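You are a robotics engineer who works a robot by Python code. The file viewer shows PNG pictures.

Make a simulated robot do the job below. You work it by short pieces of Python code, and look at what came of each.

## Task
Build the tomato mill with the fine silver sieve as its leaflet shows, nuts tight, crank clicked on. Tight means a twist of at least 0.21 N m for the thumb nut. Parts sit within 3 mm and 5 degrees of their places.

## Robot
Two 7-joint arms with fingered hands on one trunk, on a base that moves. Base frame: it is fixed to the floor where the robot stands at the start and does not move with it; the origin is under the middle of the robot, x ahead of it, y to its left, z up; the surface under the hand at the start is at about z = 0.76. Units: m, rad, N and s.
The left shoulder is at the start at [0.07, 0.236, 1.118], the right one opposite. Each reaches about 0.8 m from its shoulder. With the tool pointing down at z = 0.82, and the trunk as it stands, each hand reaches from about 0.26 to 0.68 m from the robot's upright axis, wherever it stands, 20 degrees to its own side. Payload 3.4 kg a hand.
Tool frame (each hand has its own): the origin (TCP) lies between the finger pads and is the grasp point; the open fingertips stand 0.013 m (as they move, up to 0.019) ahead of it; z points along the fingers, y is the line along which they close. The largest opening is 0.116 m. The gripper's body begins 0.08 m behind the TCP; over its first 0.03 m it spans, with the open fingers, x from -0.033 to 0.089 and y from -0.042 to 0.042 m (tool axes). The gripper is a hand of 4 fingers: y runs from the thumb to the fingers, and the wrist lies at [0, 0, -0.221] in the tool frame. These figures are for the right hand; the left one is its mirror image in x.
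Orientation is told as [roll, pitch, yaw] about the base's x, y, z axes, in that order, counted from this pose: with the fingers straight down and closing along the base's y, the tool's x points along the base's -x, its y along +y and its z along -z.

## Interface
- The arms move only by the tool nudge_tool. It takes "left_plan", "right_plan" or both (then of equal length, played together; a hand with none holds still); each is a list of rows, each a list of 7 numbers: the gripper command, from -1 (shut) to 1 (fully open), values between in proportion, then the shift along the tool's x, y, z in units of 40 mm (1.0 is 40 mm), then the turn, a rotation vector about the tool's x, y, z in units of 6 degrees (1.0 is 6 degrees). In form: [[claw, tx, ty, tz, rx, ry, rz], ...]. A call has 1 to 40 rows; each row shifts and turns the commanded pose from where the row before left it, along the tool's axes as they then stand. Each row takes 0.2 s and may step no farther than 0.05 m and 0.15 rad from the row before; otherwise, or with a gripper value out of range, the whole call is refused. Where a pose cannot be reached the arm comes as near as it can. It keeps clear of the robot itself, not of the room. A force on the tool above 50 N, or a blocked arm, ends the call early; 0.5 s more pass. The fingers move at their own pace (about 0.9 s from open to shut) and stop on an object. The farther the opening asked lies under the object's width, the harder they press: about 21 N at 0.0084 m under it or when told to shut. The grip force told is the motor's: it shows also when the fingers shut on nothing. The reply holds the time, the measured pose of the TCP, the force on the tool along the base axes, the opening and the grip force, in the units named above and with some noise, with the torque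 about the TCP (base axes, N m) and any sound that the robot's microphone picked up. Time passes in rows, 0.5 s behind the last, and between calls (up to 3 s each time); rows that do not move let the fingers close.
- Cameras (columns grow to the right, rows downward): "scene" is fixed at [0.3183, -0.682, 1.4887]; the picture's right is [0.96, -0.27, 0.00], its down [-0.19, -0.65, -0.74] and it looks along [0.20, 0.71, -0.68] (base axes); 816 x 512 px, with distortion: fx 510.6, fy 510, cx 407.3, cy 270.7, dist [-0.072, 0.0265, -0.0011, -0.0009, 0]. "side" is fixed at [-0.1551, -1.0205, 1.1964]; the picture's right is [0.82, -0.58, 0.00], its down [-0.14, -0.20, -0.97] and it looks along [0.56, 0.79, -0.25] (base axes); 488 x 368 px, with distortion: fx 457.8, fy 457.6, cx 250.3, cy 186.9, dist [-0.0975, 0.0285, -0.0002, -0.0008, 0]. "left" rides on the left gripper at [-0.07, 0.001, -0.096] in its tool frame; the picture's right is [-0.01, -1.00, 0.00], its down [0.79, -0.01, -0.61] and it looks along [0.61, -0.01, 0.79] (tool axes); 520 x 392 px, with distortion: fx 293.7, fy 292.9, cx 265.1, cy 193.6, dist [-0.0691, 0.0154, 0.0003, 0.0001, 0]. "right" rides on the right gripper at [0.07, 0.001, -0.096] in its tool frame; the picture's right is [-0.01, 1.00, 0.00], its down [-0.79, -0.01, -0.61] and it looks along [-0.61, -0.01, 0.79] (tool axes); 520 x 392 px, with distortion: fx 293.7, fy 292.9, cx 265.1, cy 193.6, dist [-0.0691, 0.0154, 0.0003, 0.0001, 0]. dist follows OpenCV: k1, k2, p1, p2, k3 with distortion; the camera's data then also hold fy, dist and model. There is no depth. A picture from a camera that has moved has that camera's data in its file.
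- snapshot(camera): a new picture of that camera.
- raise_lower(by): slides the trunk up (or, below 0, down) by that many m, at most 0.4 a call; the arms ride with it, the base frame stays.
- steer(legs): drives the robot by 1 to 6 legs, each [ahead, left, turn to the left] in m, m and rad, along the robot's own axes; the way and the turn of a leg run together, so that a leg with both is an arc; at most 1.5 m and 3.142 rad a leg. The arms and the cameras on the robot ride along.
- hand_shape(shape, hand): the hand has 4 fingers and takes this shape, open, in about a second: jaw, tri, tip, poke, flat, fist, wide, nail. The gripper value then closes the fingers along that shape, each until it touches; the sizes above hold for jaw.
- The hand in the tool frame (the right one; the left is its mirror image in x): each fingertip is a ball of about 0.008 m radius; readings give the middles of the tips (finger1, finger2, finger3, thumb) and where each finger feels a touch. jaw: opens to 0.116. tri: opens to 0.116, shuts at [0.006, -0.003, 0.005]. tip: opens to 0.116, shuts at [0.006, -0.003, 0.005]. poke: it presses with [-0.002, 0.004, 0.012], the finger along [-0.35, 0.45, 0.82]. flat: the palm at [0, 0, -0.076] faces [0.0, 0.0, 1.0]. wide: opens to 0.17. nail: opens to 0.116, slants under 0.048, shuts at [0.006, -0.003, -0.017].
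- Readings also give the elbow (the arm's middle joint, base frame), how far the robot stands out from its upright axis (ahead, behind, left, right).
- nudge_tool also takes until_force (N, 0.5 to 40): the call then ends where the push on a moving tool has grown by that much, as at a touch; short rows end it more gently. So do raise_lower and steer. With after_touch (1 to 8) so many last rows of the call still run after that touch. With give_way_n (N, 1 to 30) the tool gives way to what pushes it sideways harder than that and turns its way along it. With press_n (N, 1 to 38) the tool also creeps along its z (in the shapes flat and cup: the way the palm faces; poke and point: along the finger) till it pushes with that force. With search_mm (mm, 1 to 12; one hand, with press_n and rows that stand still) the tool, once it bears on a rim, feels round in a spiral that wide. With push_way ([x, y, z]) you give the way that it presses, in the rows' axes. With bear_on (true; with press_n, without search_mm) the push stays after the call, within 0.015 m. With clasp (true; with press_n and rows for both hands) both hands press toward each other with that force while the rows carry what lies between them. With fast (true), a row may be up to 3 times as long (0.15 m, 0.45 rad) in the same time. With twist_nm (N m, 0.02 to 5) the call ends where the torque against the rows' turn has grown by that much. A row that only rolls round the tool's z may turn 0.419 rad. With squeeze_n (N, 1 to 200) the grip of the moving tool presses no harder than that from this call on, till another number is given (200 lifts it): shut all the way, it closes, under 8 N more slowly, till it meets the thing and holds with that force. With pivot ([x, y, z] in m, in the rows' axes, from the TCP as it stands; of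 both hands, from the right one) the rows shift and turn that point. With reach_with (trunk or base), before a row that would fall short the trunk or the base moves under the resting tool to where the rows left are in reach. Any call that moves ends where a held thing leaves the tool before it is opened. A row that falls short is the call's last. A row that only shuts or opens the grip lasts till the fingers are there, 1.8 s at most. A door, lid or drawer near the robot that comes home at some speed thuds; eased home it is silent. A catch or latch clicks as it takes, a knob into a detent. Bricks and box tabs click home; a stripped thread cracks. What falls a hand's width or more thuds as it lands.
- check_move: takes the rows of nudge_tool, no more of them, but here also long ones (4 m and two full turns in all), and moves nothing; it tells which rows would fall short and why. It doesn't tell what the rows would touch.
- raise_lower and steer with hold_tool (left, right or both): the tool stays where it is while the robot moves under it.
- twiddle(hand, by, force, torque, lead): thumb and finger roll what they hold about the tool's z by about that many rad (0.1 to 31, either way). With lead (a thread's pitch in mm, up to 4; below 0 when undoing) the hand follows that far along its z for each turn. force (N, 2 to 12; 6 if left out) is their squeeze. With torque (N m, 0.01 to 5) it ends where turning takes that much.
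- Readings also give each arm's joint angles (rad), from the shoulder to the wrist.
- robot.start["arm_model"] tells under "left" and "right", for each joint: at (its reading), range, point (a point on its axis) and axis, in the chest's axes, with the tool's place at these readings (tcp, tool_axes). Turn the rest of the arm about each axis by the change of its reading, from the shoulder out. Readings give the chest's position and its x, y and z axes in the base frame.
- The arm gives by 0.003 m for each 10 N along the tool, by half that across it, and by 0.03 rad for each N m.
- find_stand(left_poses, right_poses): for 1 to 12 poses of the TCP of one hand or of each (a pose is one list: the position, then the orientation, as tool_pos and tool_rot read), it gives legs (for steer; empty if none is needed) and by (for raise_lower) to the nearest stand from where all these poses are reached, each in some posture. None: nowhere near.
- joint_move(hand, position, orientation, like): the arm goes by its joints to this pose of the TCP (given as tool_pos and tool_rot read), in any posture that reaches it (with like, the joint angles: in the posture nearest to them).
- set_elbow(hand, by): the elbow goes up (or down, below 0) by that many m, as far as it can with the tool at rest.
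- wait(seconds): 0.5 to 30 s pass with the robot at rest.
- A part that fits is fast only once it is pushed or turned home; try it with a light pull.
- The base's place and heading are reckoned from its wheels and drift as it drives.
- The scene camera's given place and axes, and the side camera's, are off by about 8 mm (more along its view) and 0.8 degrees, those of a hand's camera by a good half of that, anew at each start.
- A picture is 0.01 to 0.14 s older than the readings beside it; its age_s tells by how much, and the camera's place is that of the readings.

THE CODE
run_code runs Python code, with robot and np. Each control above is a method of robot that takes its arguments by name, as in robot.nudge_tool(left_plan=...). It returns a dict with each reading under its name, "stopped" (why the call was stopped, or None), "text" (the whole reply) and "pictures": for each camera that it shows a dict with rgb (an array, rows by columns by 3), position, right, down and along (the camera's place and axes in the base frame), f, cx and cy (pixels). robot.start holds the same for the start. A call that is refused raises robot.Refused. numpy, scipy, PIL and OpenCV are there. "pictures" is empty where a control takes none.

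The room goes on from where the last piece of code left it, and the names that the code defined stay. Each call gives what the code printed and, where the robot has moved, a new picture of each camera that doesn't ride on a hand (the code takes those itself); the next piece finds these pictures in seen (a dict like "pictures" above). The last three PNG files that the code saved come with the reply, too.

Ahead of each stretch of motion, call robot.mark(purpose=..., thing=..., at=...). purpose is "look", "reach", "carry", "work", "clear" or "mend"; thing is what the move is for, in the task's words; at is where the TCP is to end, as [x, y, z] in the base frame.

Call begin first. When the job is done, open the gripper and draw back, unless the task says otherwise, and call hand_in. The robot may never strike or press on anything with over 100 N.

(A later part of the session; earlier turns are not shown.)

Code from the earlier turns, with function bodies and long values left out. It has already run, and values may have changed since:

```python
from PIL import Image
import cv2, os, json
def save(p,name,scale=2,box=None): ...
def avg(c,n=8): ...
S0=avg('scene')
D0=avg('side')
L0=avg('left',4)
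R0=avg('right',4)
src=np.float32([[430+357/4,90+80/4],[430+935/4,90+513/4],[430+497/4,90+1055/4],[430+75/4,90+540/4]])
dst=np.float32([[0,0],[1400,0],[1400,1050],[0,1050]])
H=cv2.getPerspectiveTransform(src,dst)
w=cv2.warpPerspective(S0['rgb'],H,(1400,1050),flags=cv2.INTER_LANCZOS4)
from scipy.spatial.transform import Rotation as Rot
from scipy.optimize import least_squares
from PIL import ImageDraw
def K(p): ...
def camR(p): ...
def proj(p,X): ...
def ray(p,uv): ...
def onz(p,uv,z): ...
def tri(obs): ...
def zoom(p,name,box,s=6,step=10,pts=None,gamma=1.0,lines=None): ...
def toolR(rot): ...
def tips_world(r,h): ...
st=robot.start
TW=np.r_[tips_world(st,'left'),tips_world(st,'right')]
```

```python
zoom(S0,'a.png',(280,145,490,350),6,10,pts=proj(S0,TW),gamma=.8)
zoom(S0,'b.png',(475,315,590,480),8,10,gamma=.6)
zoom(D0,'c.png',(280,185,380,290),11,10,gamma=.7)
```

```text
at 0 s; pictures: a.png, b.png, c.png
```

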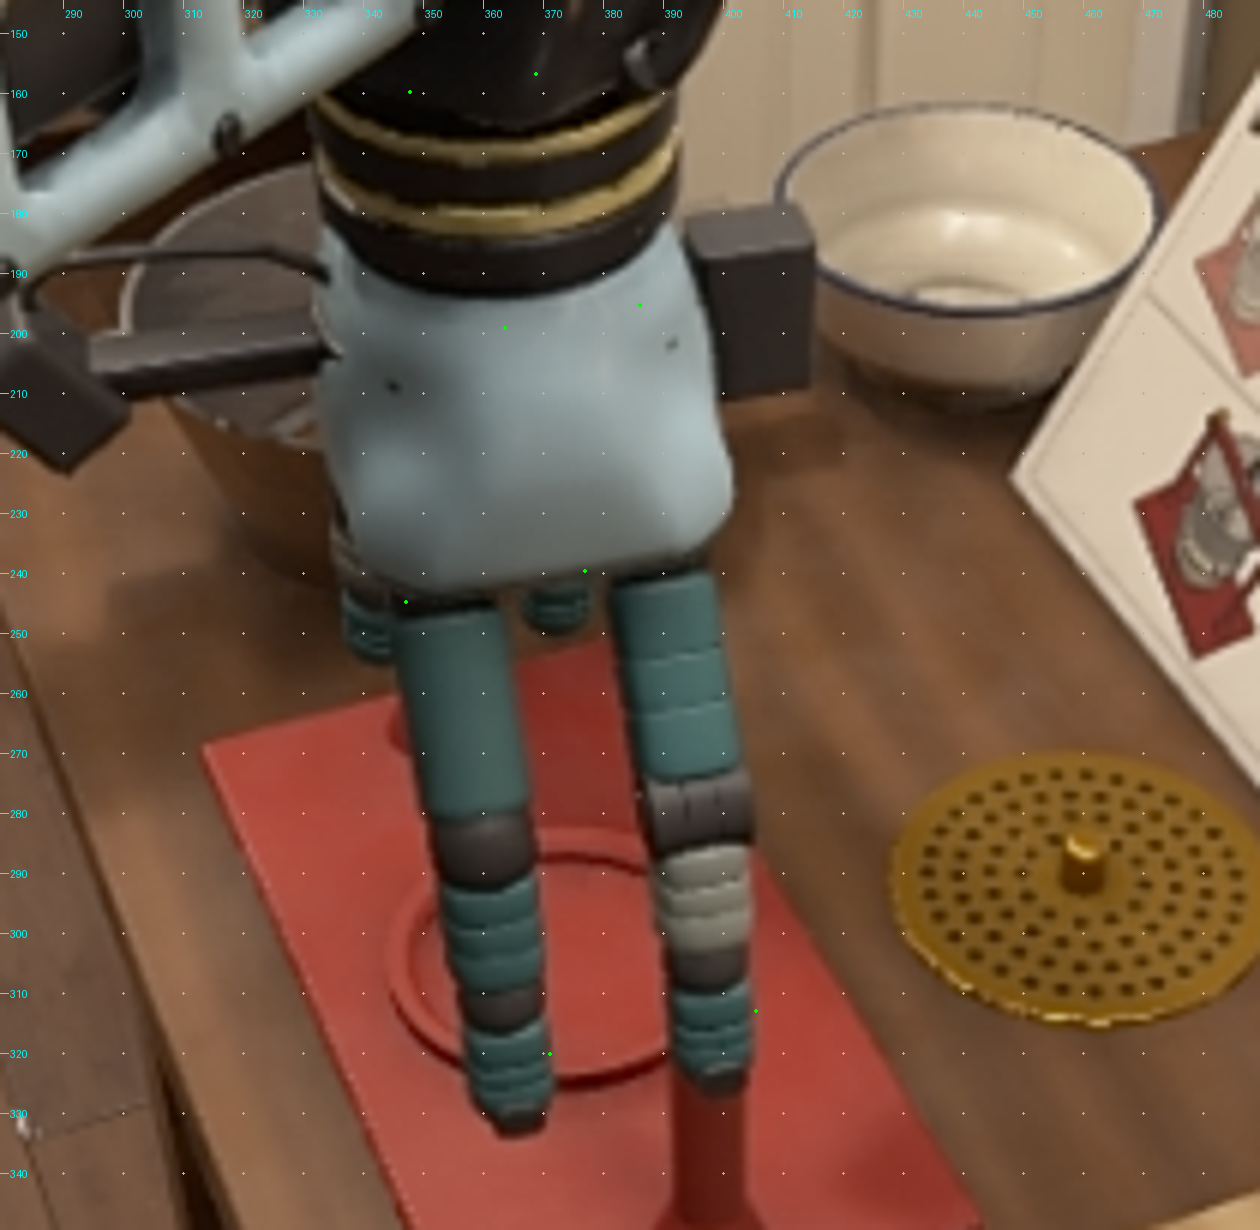

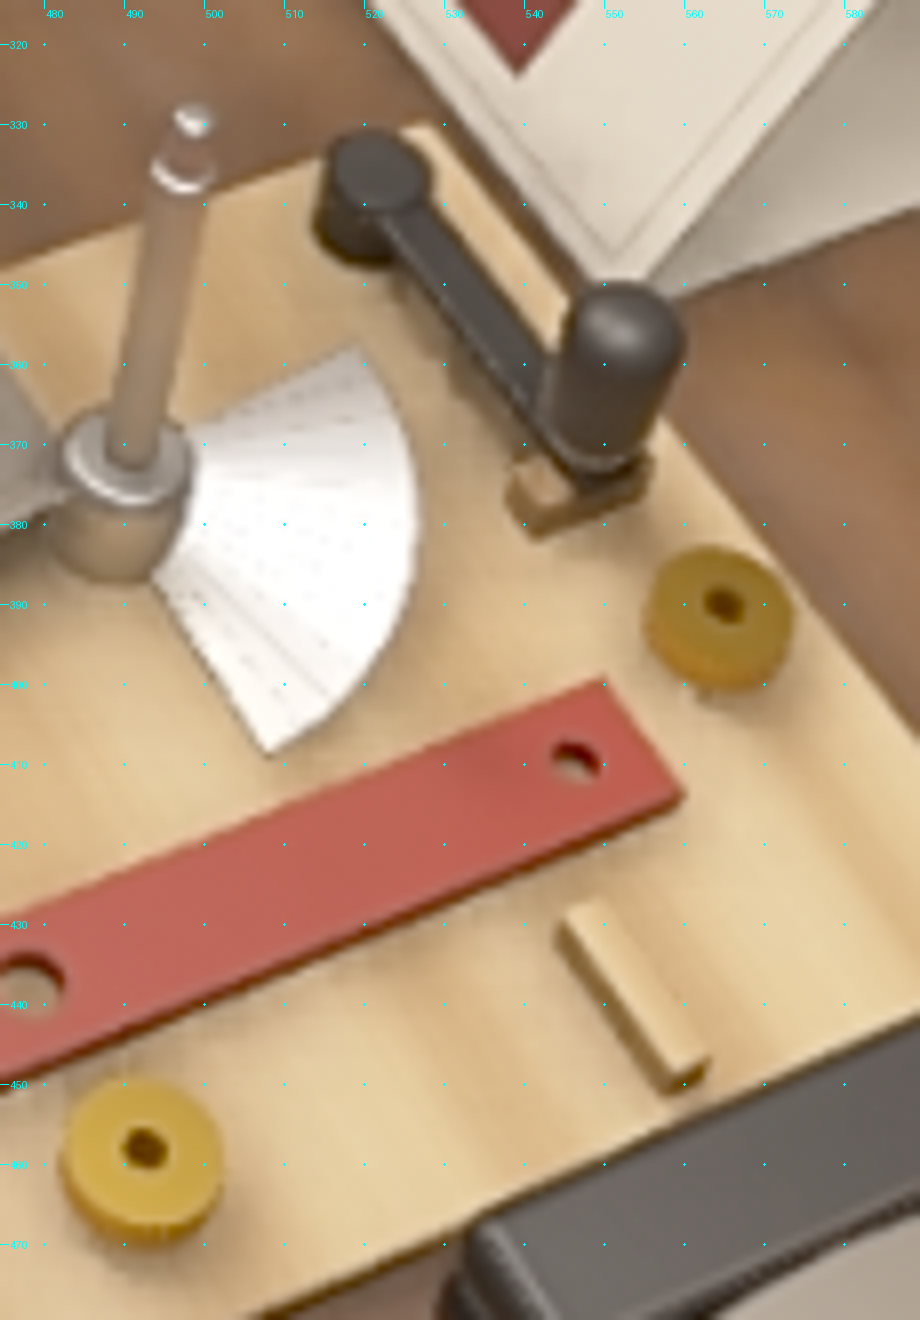

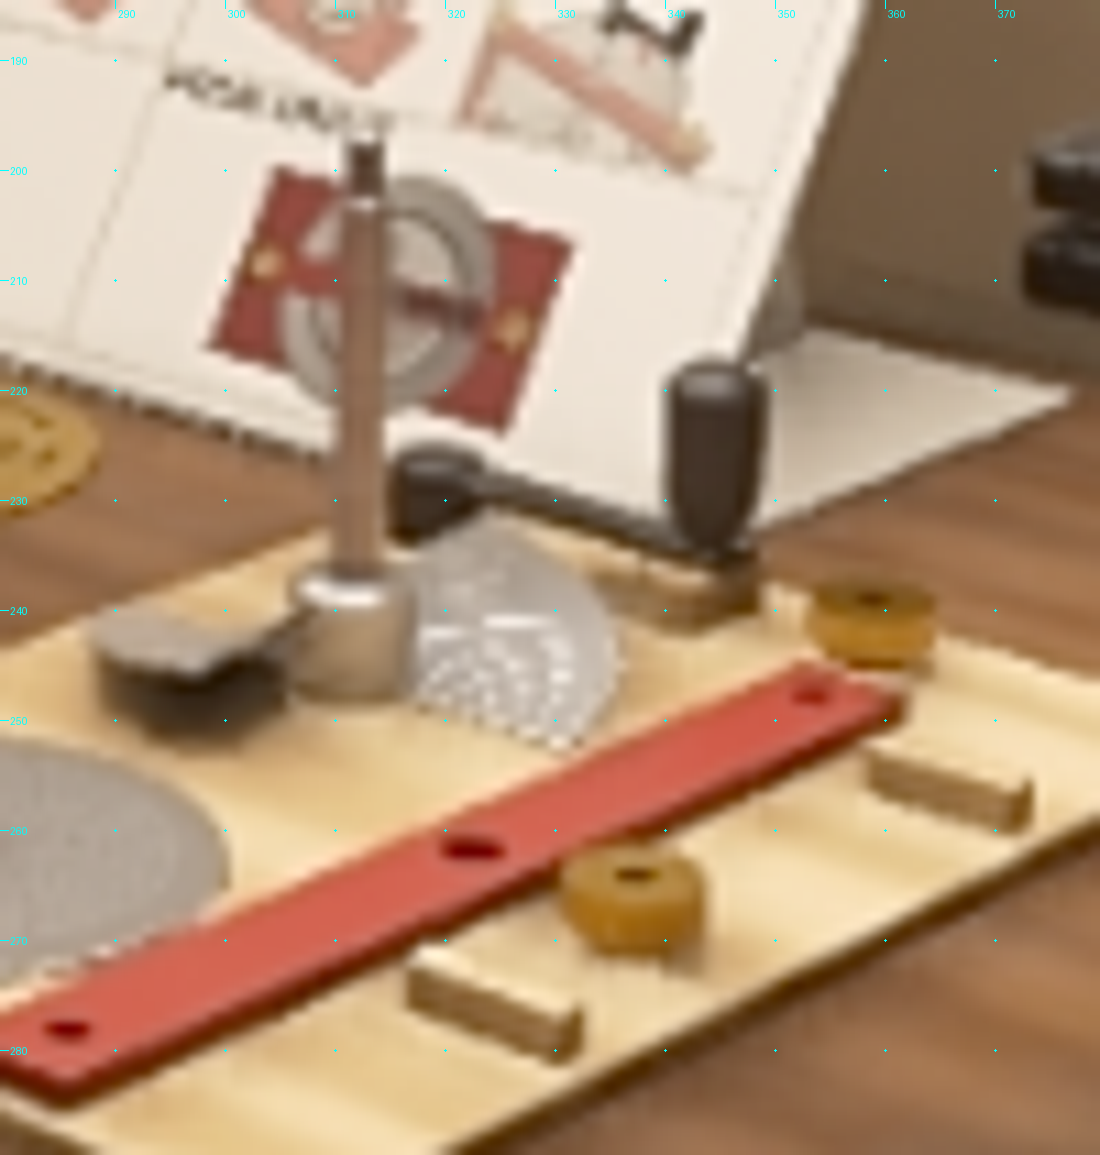

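```python
def zp(box,s,X,Y): return (X/s-.5+box[0],Y/s-.5+box[1])
OBS=[]  # (cam, pic, name, uv, sigma)
def add(cam,pic,box,s,d,sig=.5):
    for k,(X,Y) in d.items(): OBS.append((cam,pic,k,np.array(zp(box,s,X,Y)),sig))
add('right',R0,(130,10),5,dict(bNL=(946,65),bNR=(43,229),bFR=(391,1144),bFL=(993,1076),hN=(319,265),hM=(438,689),hF=(527,998),n1=(303,720),n2=(593,1101),sp=(700,427),rt=(788,1105),ch=(935,1062)))
add('scene',S0,(345,315),5,dict(bNL=(49,379),bFL=(917,78),bFR=(1320,590),hN=(293,765),hM=(667,615),hF=(1009,475),n1=(740,717),n2=(1102,377),sp=(335,436),rt=(770,74),pNR=(79,309),pFR=(493,172),ch=(887,107)))
add('side',D0,(120,140),5,dict(bNL=(546,615),bNR=(928,785),hN=(830,692),hM=(1014,610),hF=(1168,540),n1=(1089,622),n2=(1196,494),sp=(763,573),rt=(966,286),sL=(331,91),sR=(629,155),pNL=(207,441),pNR=(548,588),pFR=(771,507),pFL=(426,381),tL=(331,131),tR=(630,203),ring=(477,459),gp=(733,397),ch=(997,434)))
add('left',L0,(0,0),2.7,dict(sL=(494,483),pNL=(585,389),ring=(915,161),tL=(517,422)))
add('right',R0,(320,0),5,dict(pNR=(77,180),pFR=(91,735),tR=(402,781),ring=(645,408)))
add('scene',S0,(280,145),6,dict(pNL=(203,747),gp=(1083,846)))
KNOWN={}
for i in range(8): KNOWN['tip%d'%i]=TW[i]
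add('side',D0,(170,90),9,dict(tip1=(134,482),tip0=(237,474),tip2=(344,537),tip3=(454,524),tip4=(539,367),tip5=(665,356),tip7=(867,424),tip6=(1004,412)),1.0)
add('scene',S0,(280,145),6,dict(tip7=(511,1093),tip6=(712,1055),tip5=(556,598)),1.2)
CAMS=['scene','side','left','right']
CORR={c:np.zeros(6) for c in CAMS}
def fix(p,c,corr=None):
    x=CORR[c] if corr is None else corr
    R=camR(p); q=dict(p); R2=Rot.from_rotvec(x[:3]).as_matrix()@R
    q['right'],q['down'],q['along']=R2; q['position']=p['position']+x[3:]@R; return q
PTS={}
def bundle(extra=None,verbose=True):
    names=sorted({o[2] for o in OBS if o[2] not in KNOWN})
    names=[n for n in names if sum(o[2]==n for o in OBS)>=2]
    obs=[o for o in OBS if o[2] in names or o[2] in KNOWN]
    X0=[PTS[n] if n in PTS else tri([(fix(o[1],o[0]),o[3]) for o in obs if o[2]==n])[0] for n in names]
    sig={'scene':[.009]*3+[.005,.005,.009],'side':[.009]*3+[.005,.005,.009],'left':[.005]*3+[.003,.003,.004],'right':[.005]*3+[.003,.003,.004]}
    groups={}
    for o in obs: groups.setdefault((o[0],id(o[1])),[]).append(o)
    def f(x,det=False):
        co={c:x[6*i:6*i+6] for i,c in enumerate(CAMS)}; pt=dict(zip(names,x[24:].reshape(-1,3))); pt.update(KNOWN)
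        res=[];dd=[]
        for (c,_),g in groups.items():
            e=proj(fix(g[0][1],c,co[c]),[pt[o[2]] for o in g])-np.array([o[3] for o in g])
            res.append((e/np.array([o[4] for o in g])[:,None]).ravel()); dd+=[(c,o[2],ee) for o,ee in zip(g,e)]
        for c in CAMS: res.append(co[c]/sig[c])
        if extra: res.append(np.array(extra(pt)))
        return dd if det else np.concatenate(res)
    s=least_squares(f,np.r_[np.concatenate([CORR[c] for c in CAMS]),np.ravel(X0)],loss='soft_l1',x_scale=.001)
    for i,c in enumerate(CAMS): CORR[c]=s.x[6*i:6*i+6]
    PTS.update(dict(zip(names,s.x[24:].reshape(-1,3))))
    if verbose:
        for c in CAMS: print(c,CORR[c])
        for n in names: print(n,PTS[n])
        print('big',[(c,n,np.round(e,1).tolist()) for c,n,e in f(s.x,True) if np.abs(e).max()>.9])
def ex(pt):
    r=[]
    for g in (['bNL','bNR','bFR','bFL'],['hN','hM','hF'],['pNL','pNR','pFR','pFL'],['sL','sR'],['tL','tR'],['n1','n2']):
        z=np.array([pt[n][2] for n in g]); r+=list((z-z.mean())/.0004)
    r+=list((pt['sL']-pt['tL'])[:2]/.0003)+list((pt['sR']-pt['tR'])[:2]/.0003)
    r+=list(((pt['tL']+pt['tR'])/2-pt['ring'])[:2]/.0004)
    r+=[(np.linalg.norm(pt['sL']-pt['sR'])-np.linalg.norm(pt['hN']-pt['hF']))/.0004]
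    return r
bundle(ex)
print(np.linalg.norm(PTS['sL']-PTS['sR']),np.linalg.norm(PTS['hN']-PTS['hF']))
```

```text
Traceback (most recent call last):
  File "code6", line 55, in <module>
    bundle(ex)
    ~~~~~~^^^^
  File "code6", line 40, in bundle
    s=least_squares(f,np.r_[np.concatenate([CORR[c] for c in CAMS]),np.ravel(X0)],loss='soft_l1',x_scale=.001)
  File "code6", line 38, in f
    if extra: res.append(np.array(extra(pt)))
                                  ~~~~~^^^^
  File "code6", line 50, in ex
    z=np.array([pt[n][2] for n in g]); r+=list((z-z.mean())/.0004)
                ~~^^^
KeyError: 'pFL'
at 0 s; pictures: none, as the robot has not moved
```

```python
def ex(pt):
    r=[]
    for g in (['bNL','bNR','bFR','bFL'],['hN','hM','hF'],['pNL','pNR','pFR'],['sL','sR'],['tL','tR'],['n1','n2']):
        z=np.array([pt[n][2] for n in g]); r+=list((z-z.mean())/.0004)
    r+=list((pt['sL']-pt['tL'])[:2]/.0003)
    r+=list(((pt['tL']+pt['tR'])/2-pt['ring'])[:2]/.0004)
    r+=[(np.linalg.norm(pt['tL']-pt['tR'])-np.linalg.norm(pt['hN']-pt['hF']))/.0004]
    return r
OBS.append(('right',R0,'sR',np.array(zp((320,0),5,457,857)),1.2))
_ex=ex
def ex(pt):
    return _ex(pt)+list((pt['sR']-pt['tR'])[:2]/.0003)
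bundle(ex)
print(np.linalg.norm(PTS['sL']-PTS['sR']),np.linalg.norm(PTS['hN']-PTS['hF']))
```

```text
scene [-0.0079  0.0025  0.0157  0.008  -0.0023  0.0036]
side [-0.0069 -0.0013 -0.0026  0.0018 -0.0017 -0.0017]
left [ 0.0007 -0.0012 -0.0248 -0.0008  0.0016  0.0129]
right [-0.0015  0.006  -0.0049  0.0065 -0.002   0.0054]
bFL [ 0.7177 -0.1333  0.7688]
bFR [ 0.7503 -0.3656  0.7689]
bNL [ 0.3791 -0.1813  0.7688]
bNR [ 0.4117 -0.4127  0.7688]
ch [ 0.689  -0.1605  0.7911]
gp [0.6295 0.0019 0.7804]
hF [ 0.668  -0.3049  0.7786]
hM [ 0.5444 -0.3223  0.7786]
hN [ 0.4212 -0.3394  0.7786]
n1 [ 0.5507 -0.3632  0.7859]
n2 [ 0.7117 -0.2833  0.786 ]
pFR [ 0.5488 -0.1377  0.7724]
pNL [0.3514 0.135  0.7724]
pNR [ 0.3935 -0.1602  0.7724]
ring [ 0.4498 -0.0016  0.7796]
rt [ 0.6019 -0.2219  0.9017]
sL [0.4324 0.1215 0.9683]
sR [ 0.4674 -0.1252  0.9684]
sp [ 0.461  -0.2421  0.7914]
tL [0.4324 0.1215 0.9441]
tR [ 0.4673 -0.1252  0.944 ]
big [('right', 'ring', [-0.8, 2.0]), ('scene', 'tip6', [0.5, -1.0])]
0.24917893064444563 0.2492688721855222
at 0 s; pictures: none, as the robot has not moved
```

```python
zoom(D0,'a.png',(120,165,255,230),10,10,gamma=.7)
zoom(L0,'b.png',(0,0,170,220),5,10,gamma=.7)
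zoom(S0,'c.png',(395,150,490,230),12,10,gamma=.7)
```

```text
at 0 s; pictures: a.png, b.png, c.png
```

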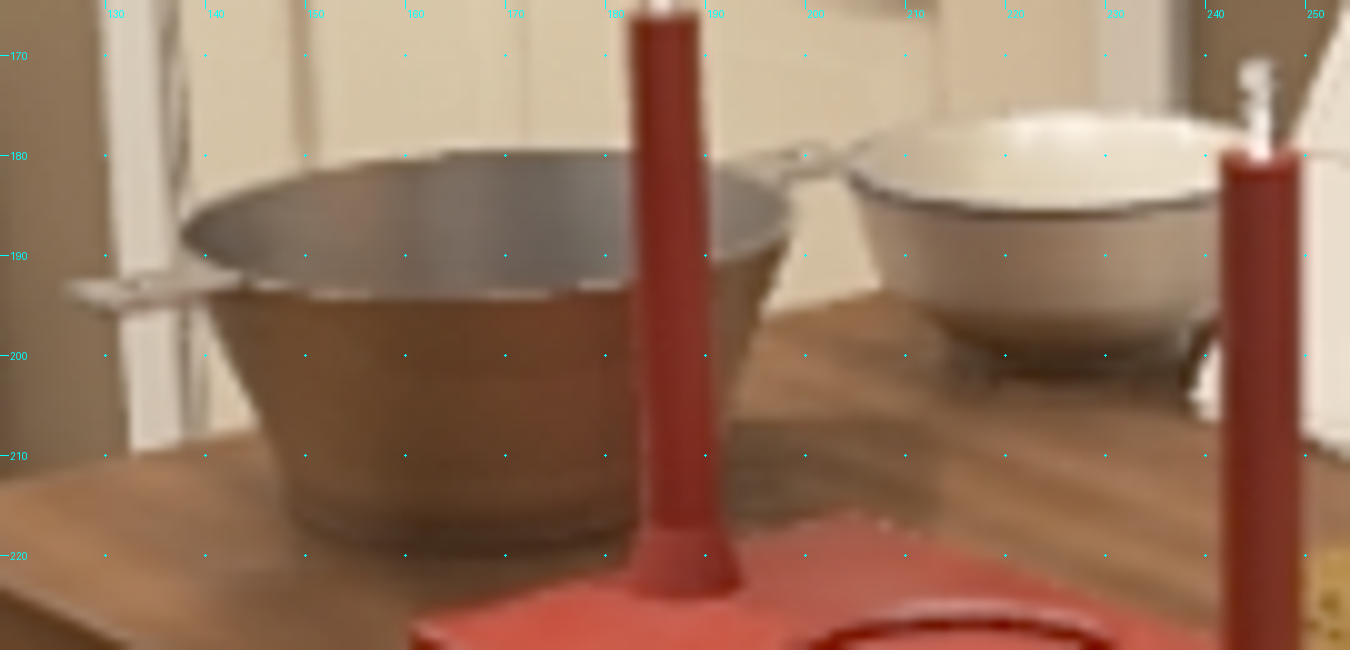

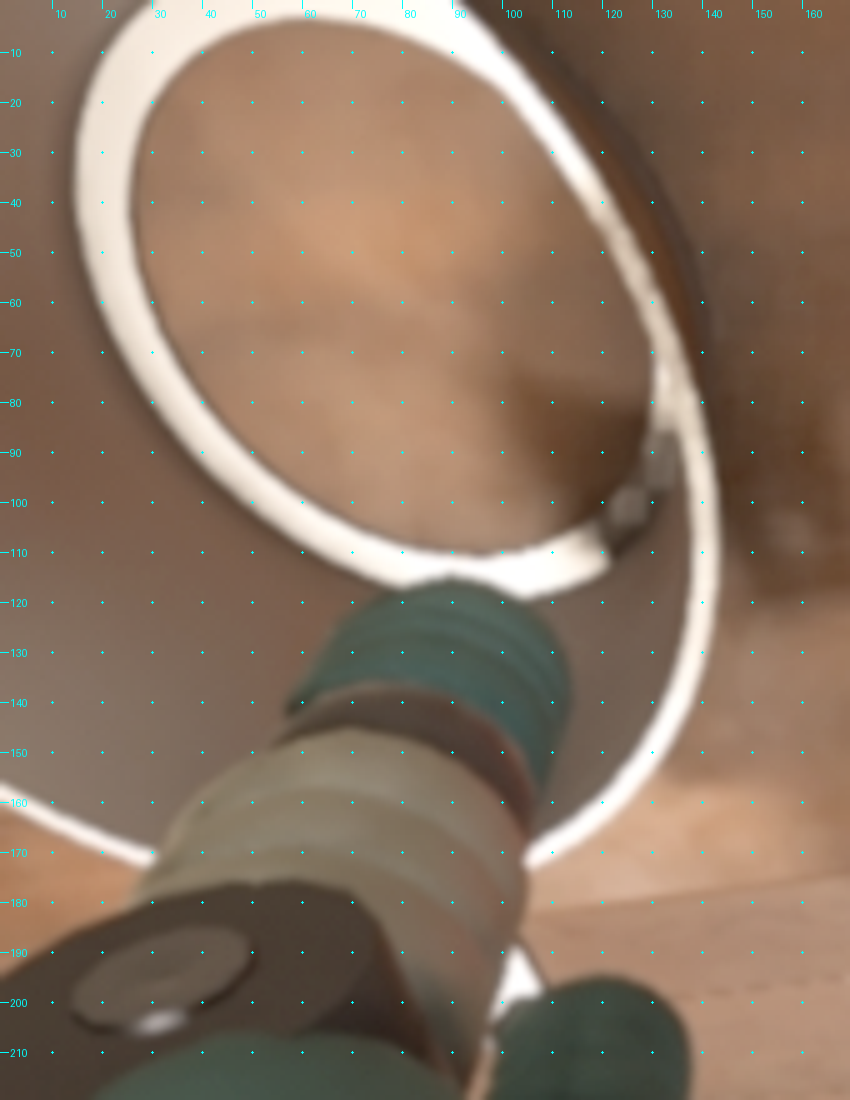

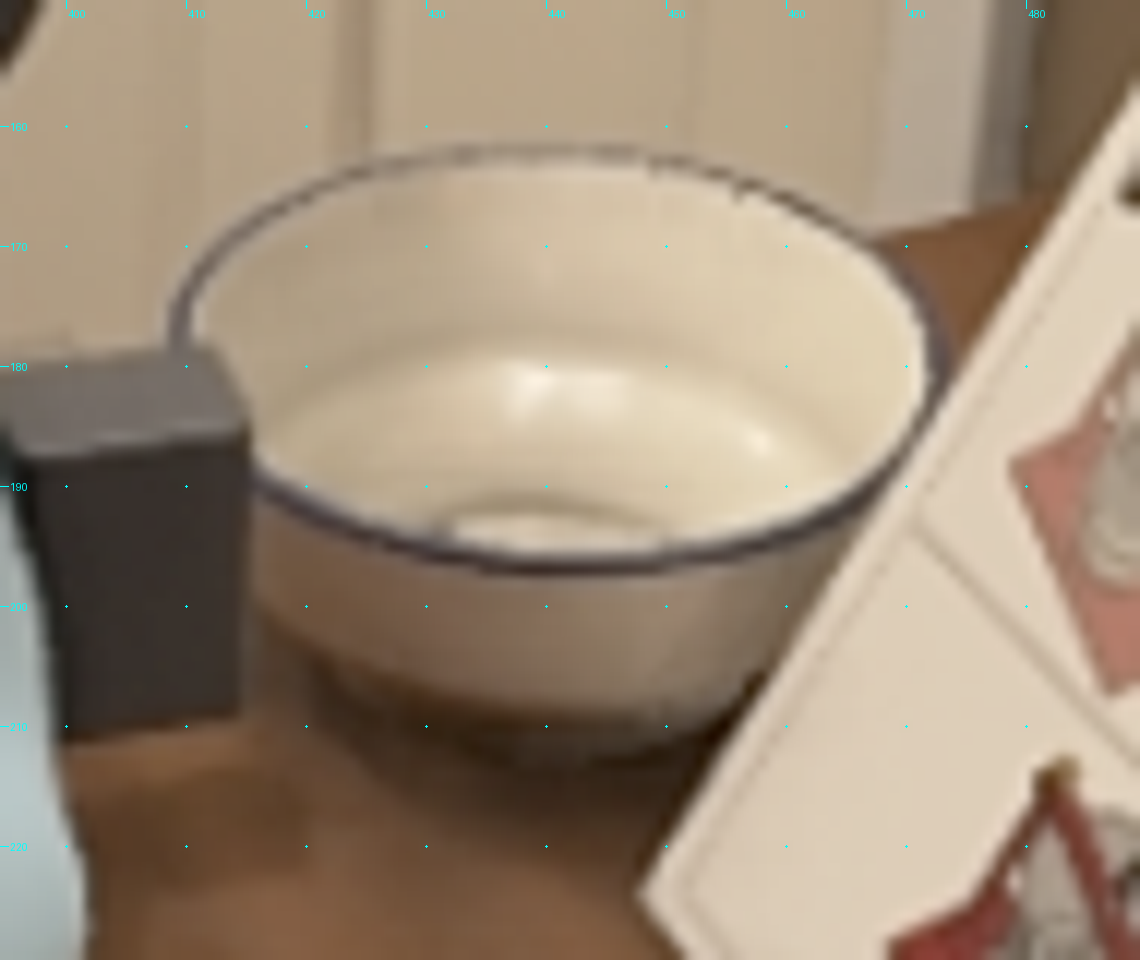

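```python
def zps(box,s,L): return np.array([zp(box,s,*q) for q in L])
def circ(c,r,n=180,nrm=None):
    a=np.linspace(0,2*np.pi,n); P=np.c_[np.cos(a),np.sin(a),0*a]*r
    if nrm is not None: P=Rot.from_rotvec([nrm[0],nrm[1],0]).apply(P)
    return np.array(c)+P
def dcurve(uv,C):
    A=C[:-1];B=C[1:];AB=B-A; out=[]
    for q in uv:
        t=np.clip(((q-A)*AB).sum(1)/((AB*AB).sum(1)+1e-12),0,1); D=q-(A+t[:,None]*AB); d=np.linalg.norm(D,axis=1); i=d.argmin()
        out.append(d[i]*np.sign(AB[i,0]*D[i,1]-AB[i,1]*D[i,0]))
    return np.array(out)
def fitc(views,x0,fixz=None,fixr=None,tilt=False):
    def f(x):
        r=[dcurve(uv,proj(p,circ(x[:3],x[3],nrm=x[4:6] if tilt else None))) for p,uv in views]
        if fixz is not None: r.append([(x[2]-fixz)/1e-4])
        if fixr is not None: r.append([(x[3]-fixr)/1e-4])
        return np.concatenate(r)
    s=least_squares(f,list(x0)+([0,0] if tilt else []),x_scale=.001,loss='soft_l1'); return s.x,np.round(np.sqrt(np.mean(s.fun**2)),2)
S=fix(S0,'scene');D=fix(D0,'side');L=fix(L0,'left');R=fix(R0,'right')
bowlS=zps((395,150),12,[(180,320),(230,235),(330,183),(450,155),(560,150),(700,172),(820,220),(900,280),(938,360),(905,450),(820,520),(700,556),(570,568),(420,553),(300,508)])
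bowlD=zps((120,165),10,[(848,168),(900,197),(1000,210),(1100,211),(1200,198),(900,135),(1000,117),(1100,113),(1200,124)])
print('bowl',fitc([(S,bowlS),(D,bowlD)],[.65,.3,.82,.07]))
hopD=zps((120,165),10,[(183,238),(240,195),(340,167),(450,154),(600,152),(740,175),(792,210),(750,255),(600,288),(450,296),(320,292),(240,275)])
hopL=zps((0,0),5,[(0,792),(80,832),(150,860),(535,857),(620,790),(680,690),(705,570),(695,450),(665,345),(615,235),(550,125),(480,30)])
hopS=zps((280,145),6,[(125,305),(150,245),(220,198),(290,172),(200,418),(280,440)])
print('hop',fitc([(D,hopD),(L,hopL),(S,hopS)],[.43,.27,.84,.09]))
hopin=zps((0,0),5,[(130,200),(160,90),(230,35),(330,18),(430,50),(150,320),(210,425),(300,505),(400,548),(500,555),(580,530),(650,420)])
print('hop inner',fitc([(L,hopin)],[.43,.27,.763,.05],fixz=.764))
hopo=zps((0,0),5,[(75,180),(95,70),(140,10),(100,320),(170,440),(260,522),(380,582),(540,597),(600,570)])
print('hop ledge outer',fitc([(L,hopo)],[.43,.27,.763,.05],fixz=.764))
print('ears',onz(D,zps((120,165),10,[(120,291),(805,159)]),.845))
ringL=zps((0,0),2.7,[(793,180),(830,85),(930,40),(1000,70),(1031,150),(990,240),(900,287),(820,255)])
ringR=zps((320,0),5,[(462,450),(520,320),(600,255),(690,226),(780,255),(816,350),(780,460),(690,545),(480,530)])
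print('ring',fitc([(L,ringL)],[.45,0,.775,.045],fixz=.7725),fitc([(R,ringR)],[.45,0,.775,.045],fixz=.7785))
sv=zps((130,10),5,[(462,390),(500,260),(600,168),(700,143),(820,180),(910,270),(937,380),(900,505),(810,592),(700,620),(590,595),(500,515)])
svS=zps((345,315),5,[(135,490),(175,375),(260,315),(340,304),(450,335),(520,410),(538,490),(490,595),(410,645),(330,657),(230,630),(160,565)])
print('sieve',fitc([(R,sv),(S,svS)],[.46,-.24,.77,.06]))
print('leaflet',[tri([(S,a),(D,b)]) for a,b in [((519,110),(269.5,124.5)),((663.5,218),(374.5,136.5)),((448.5,224.5),(238,204))]])
```

```text
bowl (array([0.6892, 0.3178, 0.8291, 0.0772]), np.float64(0.24))
hop (array([0.4506, 0.2789, 0.8492, 0.0967]), np.float64(0.67))
hop inner (array([0.4495, 0.277 , 0.764 , 0.0561]), np.float64(0.43))
hop ledge outer (array([0.4491, 0.2779, 0.764 , 0.0665]), np.float64(0.44))
ears [[0.3259 0.281  0.845 ]
 [0.5828 0.3131 0.845 ]]
ring (array([ 0.4442, -0.0023,  0.7725,  0.0466]), np.float64(0.43)) (array([ 0.4492, -0.0024,  0.7785,  0.047 ]), np.float64(0.34))
sieve (array([ 0.4615, -0.2423,  0.7715,  0.0652]), np.float64(0.34))
leaflet [(array([0.8269, 0.2424, 1.0246]), [array([-0.6, -0.4]), array([0.4, 0.2])]), (array([ 0.8881, -0.17  ,  1.024 ]), [array([-0.3, -0.1]), array([0.2, 0. ])]), (array([0.678 , 0.2203, 0.7661]), [array([-0.8, -0.6]), array([0.6, 0.3])])]
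at 0 s; pictures: none, as the robot has not moved
```

```python
print('table edge',onz(L,[(110,182),(220,168),(410,145),(518,135)],.76),onz(R,[(20,56),(130,30),(215,7)],.76))
print('table edge S',onz(S,[(283,250),(330,400),(378,505)],.76))
for z in (.2,.25,.3,.35): print('base top',z,onz(S,[(258,431),(288,430),(298,500),(265,403)],z).round(3).tolist())
print('base side',onz(L,[(224,180),(345,170),(240,205)],.25))
lp=[[.689,.318,.81,0,0,0],[.689,.318,.9,0,0,0],[.45,0,.83,0,0,1.57],[.44,.375,.83,0,0,.14],[.432,.1215,.96,0,0,0]]
rp=[[.712,-.283,.78,0,0,0],[.689,-.16,.785,0,0,0],[.46,-.242,.78,0,0,0],[.45,0,.88,0,0,0],[.45,0,1.05,0,0,0],[.467,-.125,.96,0,0,0]]
for a,b in ((lp,rp),(lp[:2],None),(None,rp[:2])):
    kw={}
    if a: kw['left_poses']=a
    if b: kw['right_poses']=b
    r=robot.find_stand(**kw); print(r.get('text'))
save(S0,'a.png',2.5,(100,250,450,512))
zoom(D0,'b.png',(0,180,300,368),4,20,gamma=.5)
```

```text
table edge [[ 0.2872  0.2955  0.76  ]
 [ 0.307   0.1362  0.76  ]
 [ 0.3391 -0.1169  0.76  ]
 [ 0.3538 -0.263   0.76  ]] [[ 0.4067 -0.5811  0.76  ]
 [ 0.3827 -0.4191  0.76  ]
 [ 0.361  -0.3075  0.76  ]]
table edge S [[ 0.2958  0.2284  0.76  ]
 [ 0.3364 -0.1844  0.76  ]
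 [ 0.3743 -0.3764  0.76  ]]
base top 0.2 [[0.131, 0.146, 0.2], [0.213, 0.128, 0.2], [0.217, -0.079, 0.2], [0.157, 0.234, 0.2]]
base top 0.25 [[0.139, 0.113, 0.25], [0.218, 0.097, 0.25], [0.222, -0.103, 0.25], [0.163, 0.198, 0.25]]
base top 0.3 [[0.146, 0.081, 0.3], [0.222, 0.065, 0.3], [0.226, -0.126, 0.3], [0.17, 0.163, 0.3]]
base top 0.35 [[0.154, 0.049, 0.35], [0.227, 0.034, 0.35], [0.23, -0.149, 0.35], [0.177, 0.128, 0.35]]
base side [[-0.0651  0.2142  0.25  ]
 [-0.0307 -0.207   0.25  ]
 [-0.1803  0.165   0.25  ]]
legs: [[0.15, 0.0, 0.0]]
by: -0.1
legs: [[0.225, 0.0, 0.0]]
by: 0.0
legs: [[0.225, 0.0, 0.0]]
by: 0.0
at 0 s; pictures: scene, side, a.png, b.png
```

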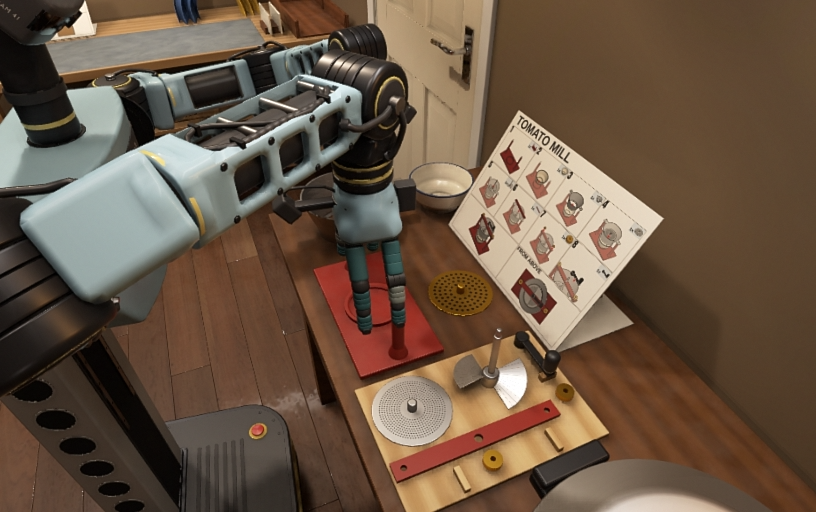

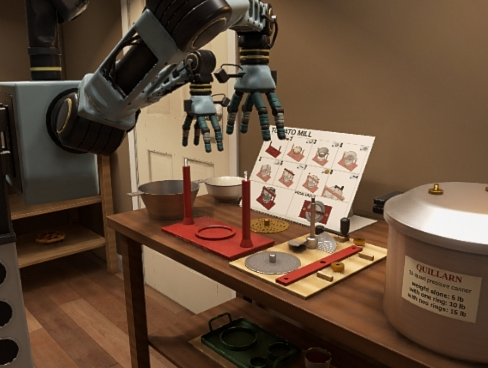

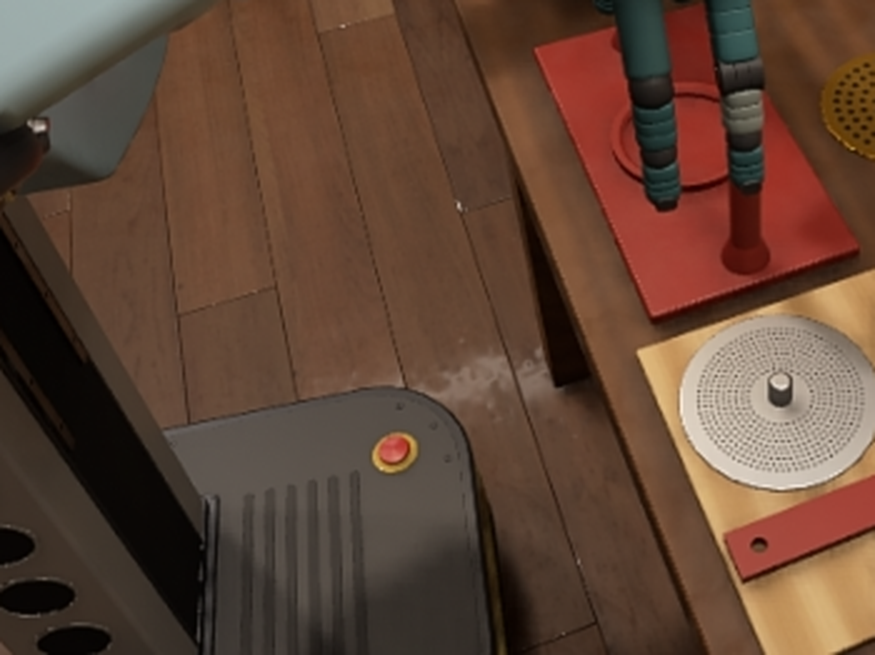

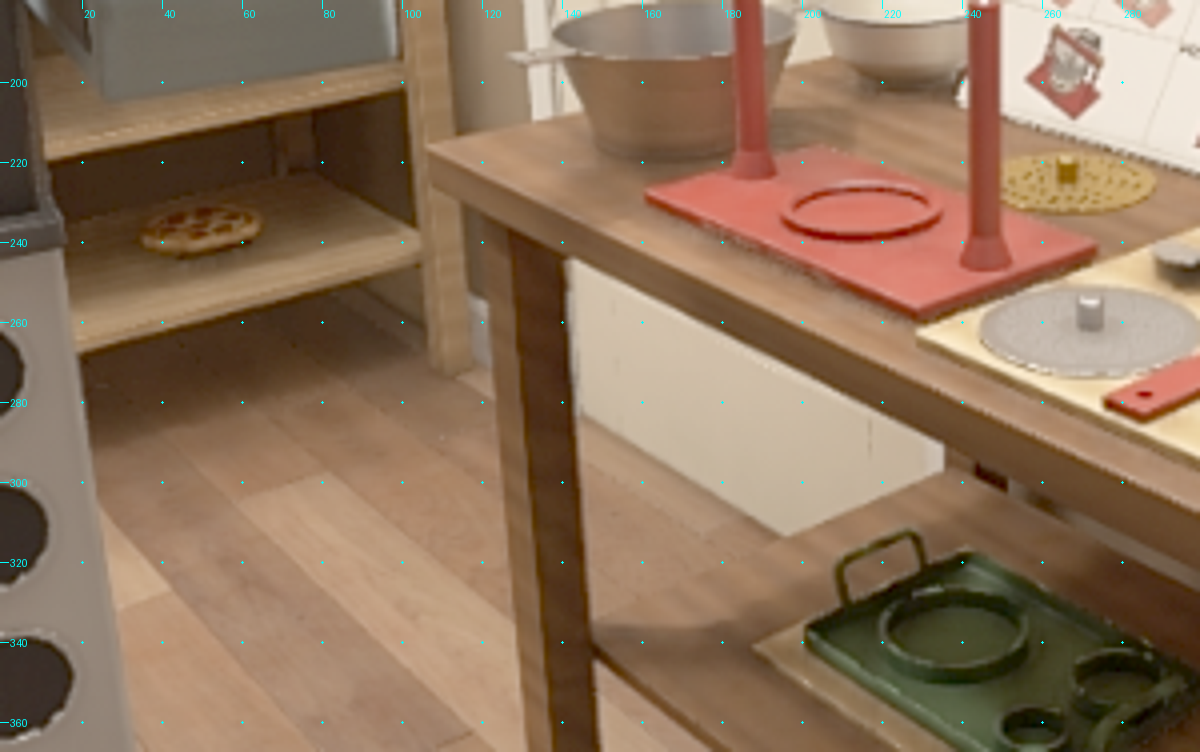

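```python
AM=st['arm_model']
def fk(h,q,chest=None,full=False):
    m=AM[h]; Rr=np.eye(3); t=np.zeros(3); J=[]
    for i in range(7):
        a=np.array(m['axis'][i]); a=a/np.linalg.norm(a); p=np.array(m['point'][i])
        J.append(Rr@p+t)
        Ri=Rot.from_rotvec(a*(q[i]-m['at'][i])).as_matrix()
        t=Rr@(p-Ri@p)+t; Rr=Rr@Ri
    pos=Rr@np.array(m['tcp'])+t; Ro=Rr@np.array(m['tool_axes']).T
    if chest is not None: pos=pos+chest; J=[j+chest for j in J]
    return (pos,Ro,np.array(J)) if full else (pos,Ro)
def ik(h,pos,Ro,q0,chest,w=.002):
    rg=np.array(AM[h]['range']); q0=np.clip(q0,rg[:,0]+.021,rg[:,1]-.021)
    def f(q):
        p,Rr=fk(h,q,chest); return np.r_[p-pos,.2*Rot.from_matrix(Rr@Ro.T).as_rotvec(),w*(q-q0)]
    s=least_squares(f,q0,bounds=(rg[:,0]+.02,rg[:,1]-.02)); return s.x,np.linalg.norm(s.fun[:3]),np.linalg.norm(s.fun[3:6])/.2
ch0=np.array(st['chest position'])
for h in ('left','right'):
    p,Ro,J=fk(h,st[h+'_joint angles'],ch0,True); print(p,np.linalg.norm(np.diff(J,axis=0),axis=1))
for dx,dz in ((0,0),(0,-.1),(.06,-.05),(.08,0),(.08,-.05),(.08,-.1),(.1,-.08)):
    ch=ch0+[dx,0,dz]; out=[]
    for h,ps in (('left',lp),('right',rp)):
        for P_ in ps:
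            q,e,er=ik(h,np.array(P_[:3]),toolR(P_[3:]),np.array(st[h+'_joint angles']),ch); out.append('%.0f(%.2f)'%(e*1000,q[3]))
    print(dx,dz,out)
```

```text
[0.4581 0.0755 1.0137] [0.0669 0.0821 0.1936 0.1013 0.2064 0.055 ]
[ 0.3993 -0.2529  1.0859] [0.0669 0.0821 0.1936 0.1013 0.2064 0.055 ]
0 0 ['24(0.20)', '20(0.20)', '0(1.56)', '0(1.81)', '0(1.89)', '105(1.32)', '117(1.51)', '0(1.78)', '58(2.00)', '45(1.84)', '0(1.74)']
0 -0.1 ['20(0.20)', '24(0.20)', '0(1.58)', '0(1.83)', '0(1.76)', '71(1.17)', '83(1.39)', '0(1.87)', '45(1.91)', '54(1.72)', '1(1.61)']
0.06 -0.05 ['0(0.63)', '0(0.61)', '0(1.83)', '0(2.09)', '0(2.08)', '52(1.28)', '66(1.51)', '0(2.10)', '39(2.09)', '39(1.90)', '0(1.95)']
0.08 0 ['0(0.82)', '0(0.89)', '0(1.88)', '0(2.14)', '0(2.22)', '59(1.38)', '75(1.60)', '0(2.13)', '45(2.18)', '33(2.01)', '0(2.08)']
0.08 -0.05 ['0(0.88)', '0(0.87)', '0(1.91)', '0(2.16)', '0(2.16)', '41(1.30)', '57(1.54)', '0(2.19)', '37(2.14)', '37(1.94)', '0(2.03)']
0.08 -0.1 ['0(0.89)', '0(0.79)', '0(1.90)', '0(2.16)', '0(2.07)', '30(1.21)', '44(1.48)', '0(2.21)', '33(2.09)', '41(1.86)', '0(1.94)']
0.1 -0.08 ['0(1.07)', '0(1.02)', '0(1.98)', '0(2.24)', '0(2.18)', '24(1.26)', '40(1.53)', '0(2.29)', '32(2.16)', '37(1.93)', '0(2.06)']
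at 0 s; pictures: none, as the robot has not moved
```

```python
rng=np.random.default_rng(0)
print(np.array(AM['right']['range']))
ch=ch0+[.08,0,-.05]
def multi(h,P_,ch,n=14):
    rg=np.array(AM[h]['range']); sols=[]
    for k in range(n):
        q0=rg[:,0]+rng.random(7)*(rg[:,1]-rg[:,0])
        q,e,er=ik(h,np.array(P_[:3]),toolR(P_[3:]),q0,ch,w=.0005)
        if e<.002 and er<.01: sols.append((q,fk(h,q,ch,True)[2][3]))
    return sols
for P_ in (rp[0],rp[3],rp[4]):
    q,e,er=ik('right',np.array(P_[:3]),toolR(P_[3:]),np.array(st['right_joint angles']),ch); print('local',q.round(2),e,er)
    for q,el in multi('right',P_,ch): print('  ',q.round(2),el.round(2))
```

```text
[[-1.1519  2.9671]
 [-0.4014  2.5656]
 [-2.5656  2.5656]
 [ 0.0349  2.5133]
 [-2.8623  2.8623]
 [-2.0071  2.0071]
 [-3.002   3.002 ]]
local [-1.13  2.55  0.61  1.3   2.16 -0.88 -1.2 ] 0.04133161586457747 0.18407087420307797
   [ 1.71  0.26 -2.55  0.6  -0.67  1.22  1.67] [ 0.42 -0.29  1.08]
   [ 1.71 -0.1   2.55  0.61 -2.49 -1.22 -1.82] [ 0.42 -0.23  1.08]
   [ 1.5  -0.23  1.75  0.61 -1.69 -1.41 -1.94] [ 0.42 -0.2   1.05]
   [ 1.14  0.16 -0.25  0.61 -2.84  1.73  1.57] [ 0.41 -0.28  0.98]
   [ 1.17  0.24 -0.51  0.61  0.57 -1.69 -1.5 ] [ 0.41 -0.29  0.99]
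   [ 1.14  0.18 -0.3   0.61 -2.79  1.72  1.59] [ 0.41 -0.28  0.98]
local [-1.13  2.55  1.27  2.14  1.84 -1.16 -0.11] 0.03688240887851363 0.18903861818900045
   [ 1.21  0.24 -1.14  1.89  1.32 -1.99 -0.05] [ 0.41 -0.28  0.99]
   [ 1.21  0.24 -1.14  1.89  1.32 -1.99 -0.05] [ 0.41 -0.28  0.99]
   [ 2.78 -0.32 -2.55  1.89  0.07  0.77  2.19] [ 0.26 -0.14  1.3 ]
   [ 1.21  0.24 -1.14  1.89  1.32 -1.99 -0.05] [ 0.41 -0.28  0.99]
local [-0.97  2.55  1.57  1.94  2.14 -1.49 -0.19] 0.03666828715269893 0.20297736313402426
   [ 1.79  0.23 -1.17  1.66  1.85 -1.99 -0.03] [ 0.41 -0.27  1.14]
   [ 1.92  0.27 -1.3   1.66  1.95 -1.88 -0.07] [ 0.4  -0.28  1.17]
   [ 2.63  0.18 -2.09  1.66 -0.53  1.39  2.65] [ 0.29 -0.26  1.3 ]
at 0 s; pictures: none, as the robot has not moved
```

```python
leg=onz(S,[(322,404),(333,402)],0); print('leg',leg)
def online(p,uv,P0,dirv):
    # ray meets the upright plane through P0 along dirv
    n=np.cross(dirv,[0,0,1]); d=ray(p,uv); t=((np.array(P0)-p['position'])@n)/(d@n); return p['position']+d*t[:,None]
ey=np.array([-np.sin(.1405),np.cos(.1405),0]); exx=np.array([np.cos(.1405),np.sin(.1405),0])
print('shelf edge',online(D,[(148,343),(185,367)],leg[0],ey))
print('trunk',tri([(S,(146,322)),(D,(98,195))]))
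print('cooker handle',tri([(S,(531,470)),(D,(373,198))]), onz(S,[(531,470),(596,439),(608,455),(546,486)],.93))
print('cooker rim',onz(S,[(533,511),(570,478),(640,459),(720,475),(770,510)],.95), onz(D,[(384,300),(420,345),(480,360)],.76))
for z in (.15,.2): print(onz(L,[(224,180),(345,170),(256,178),(316,178)],z))
zoom(S0,'a.png',(0,60,260,400),3.5,20,gamma=.7)
```

```text
leg [[0.3173 0.3241 0.    ]
 [0.3545 0.3226 0.    ]]
shelf edge [[0.329  0.2407 0.3462]
 [0.3582 0.0347 0.3641]]
trunk (array([ 0.1042, -0.134 ,  0.9643]), [array([-0.9, -0.6]), array([0.6, 0.4])])
cooker handle (array([ 0.5287, -0.4687,  0.9654]), [array([0.1, 0.1]), array([-0.1, -0. ])]) [[ 0.5423 -0.4542  0.93  ]
 [ 0.6359 -0.4395  0.93  ]
 [ 0.639  -0.4623  0.93  ]
 [ 0.5505 -0.4765  0.93  ]]
cooker rim [[ 0.5172 -0.5049  0.95  ]
 [ 0.5723 -0.4828  0.95  ]
 [ 0.6609 -0.4848  0.95  ]
 [ 0.738  -0.5276  0.95  ]
 [ 0.7639 -0.5762  0.95  ]] [[ 0.5393 -0.5065  0.76  ]
 [ 0.4603 -0.6467  0.76  ]
 [ 0.5002 -0.7322  0.76  ]]
[[-0.1342  0.2303  0.15  ]
 [-0.0957 -0.2406  0.15  ]
 [-0.1271  0.1045  0.15  ]
 [-0.1314 -0.1311  0.15  ]]
[[-0.0996  0.2223  0.2   ]
 [-0.0632 -0.2238  0.2   ]
 [-0.093   0.1031  0.2   ]
 [-0.097  -0.12    0.2   ]]
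at 0 s; pictures: a.png
```

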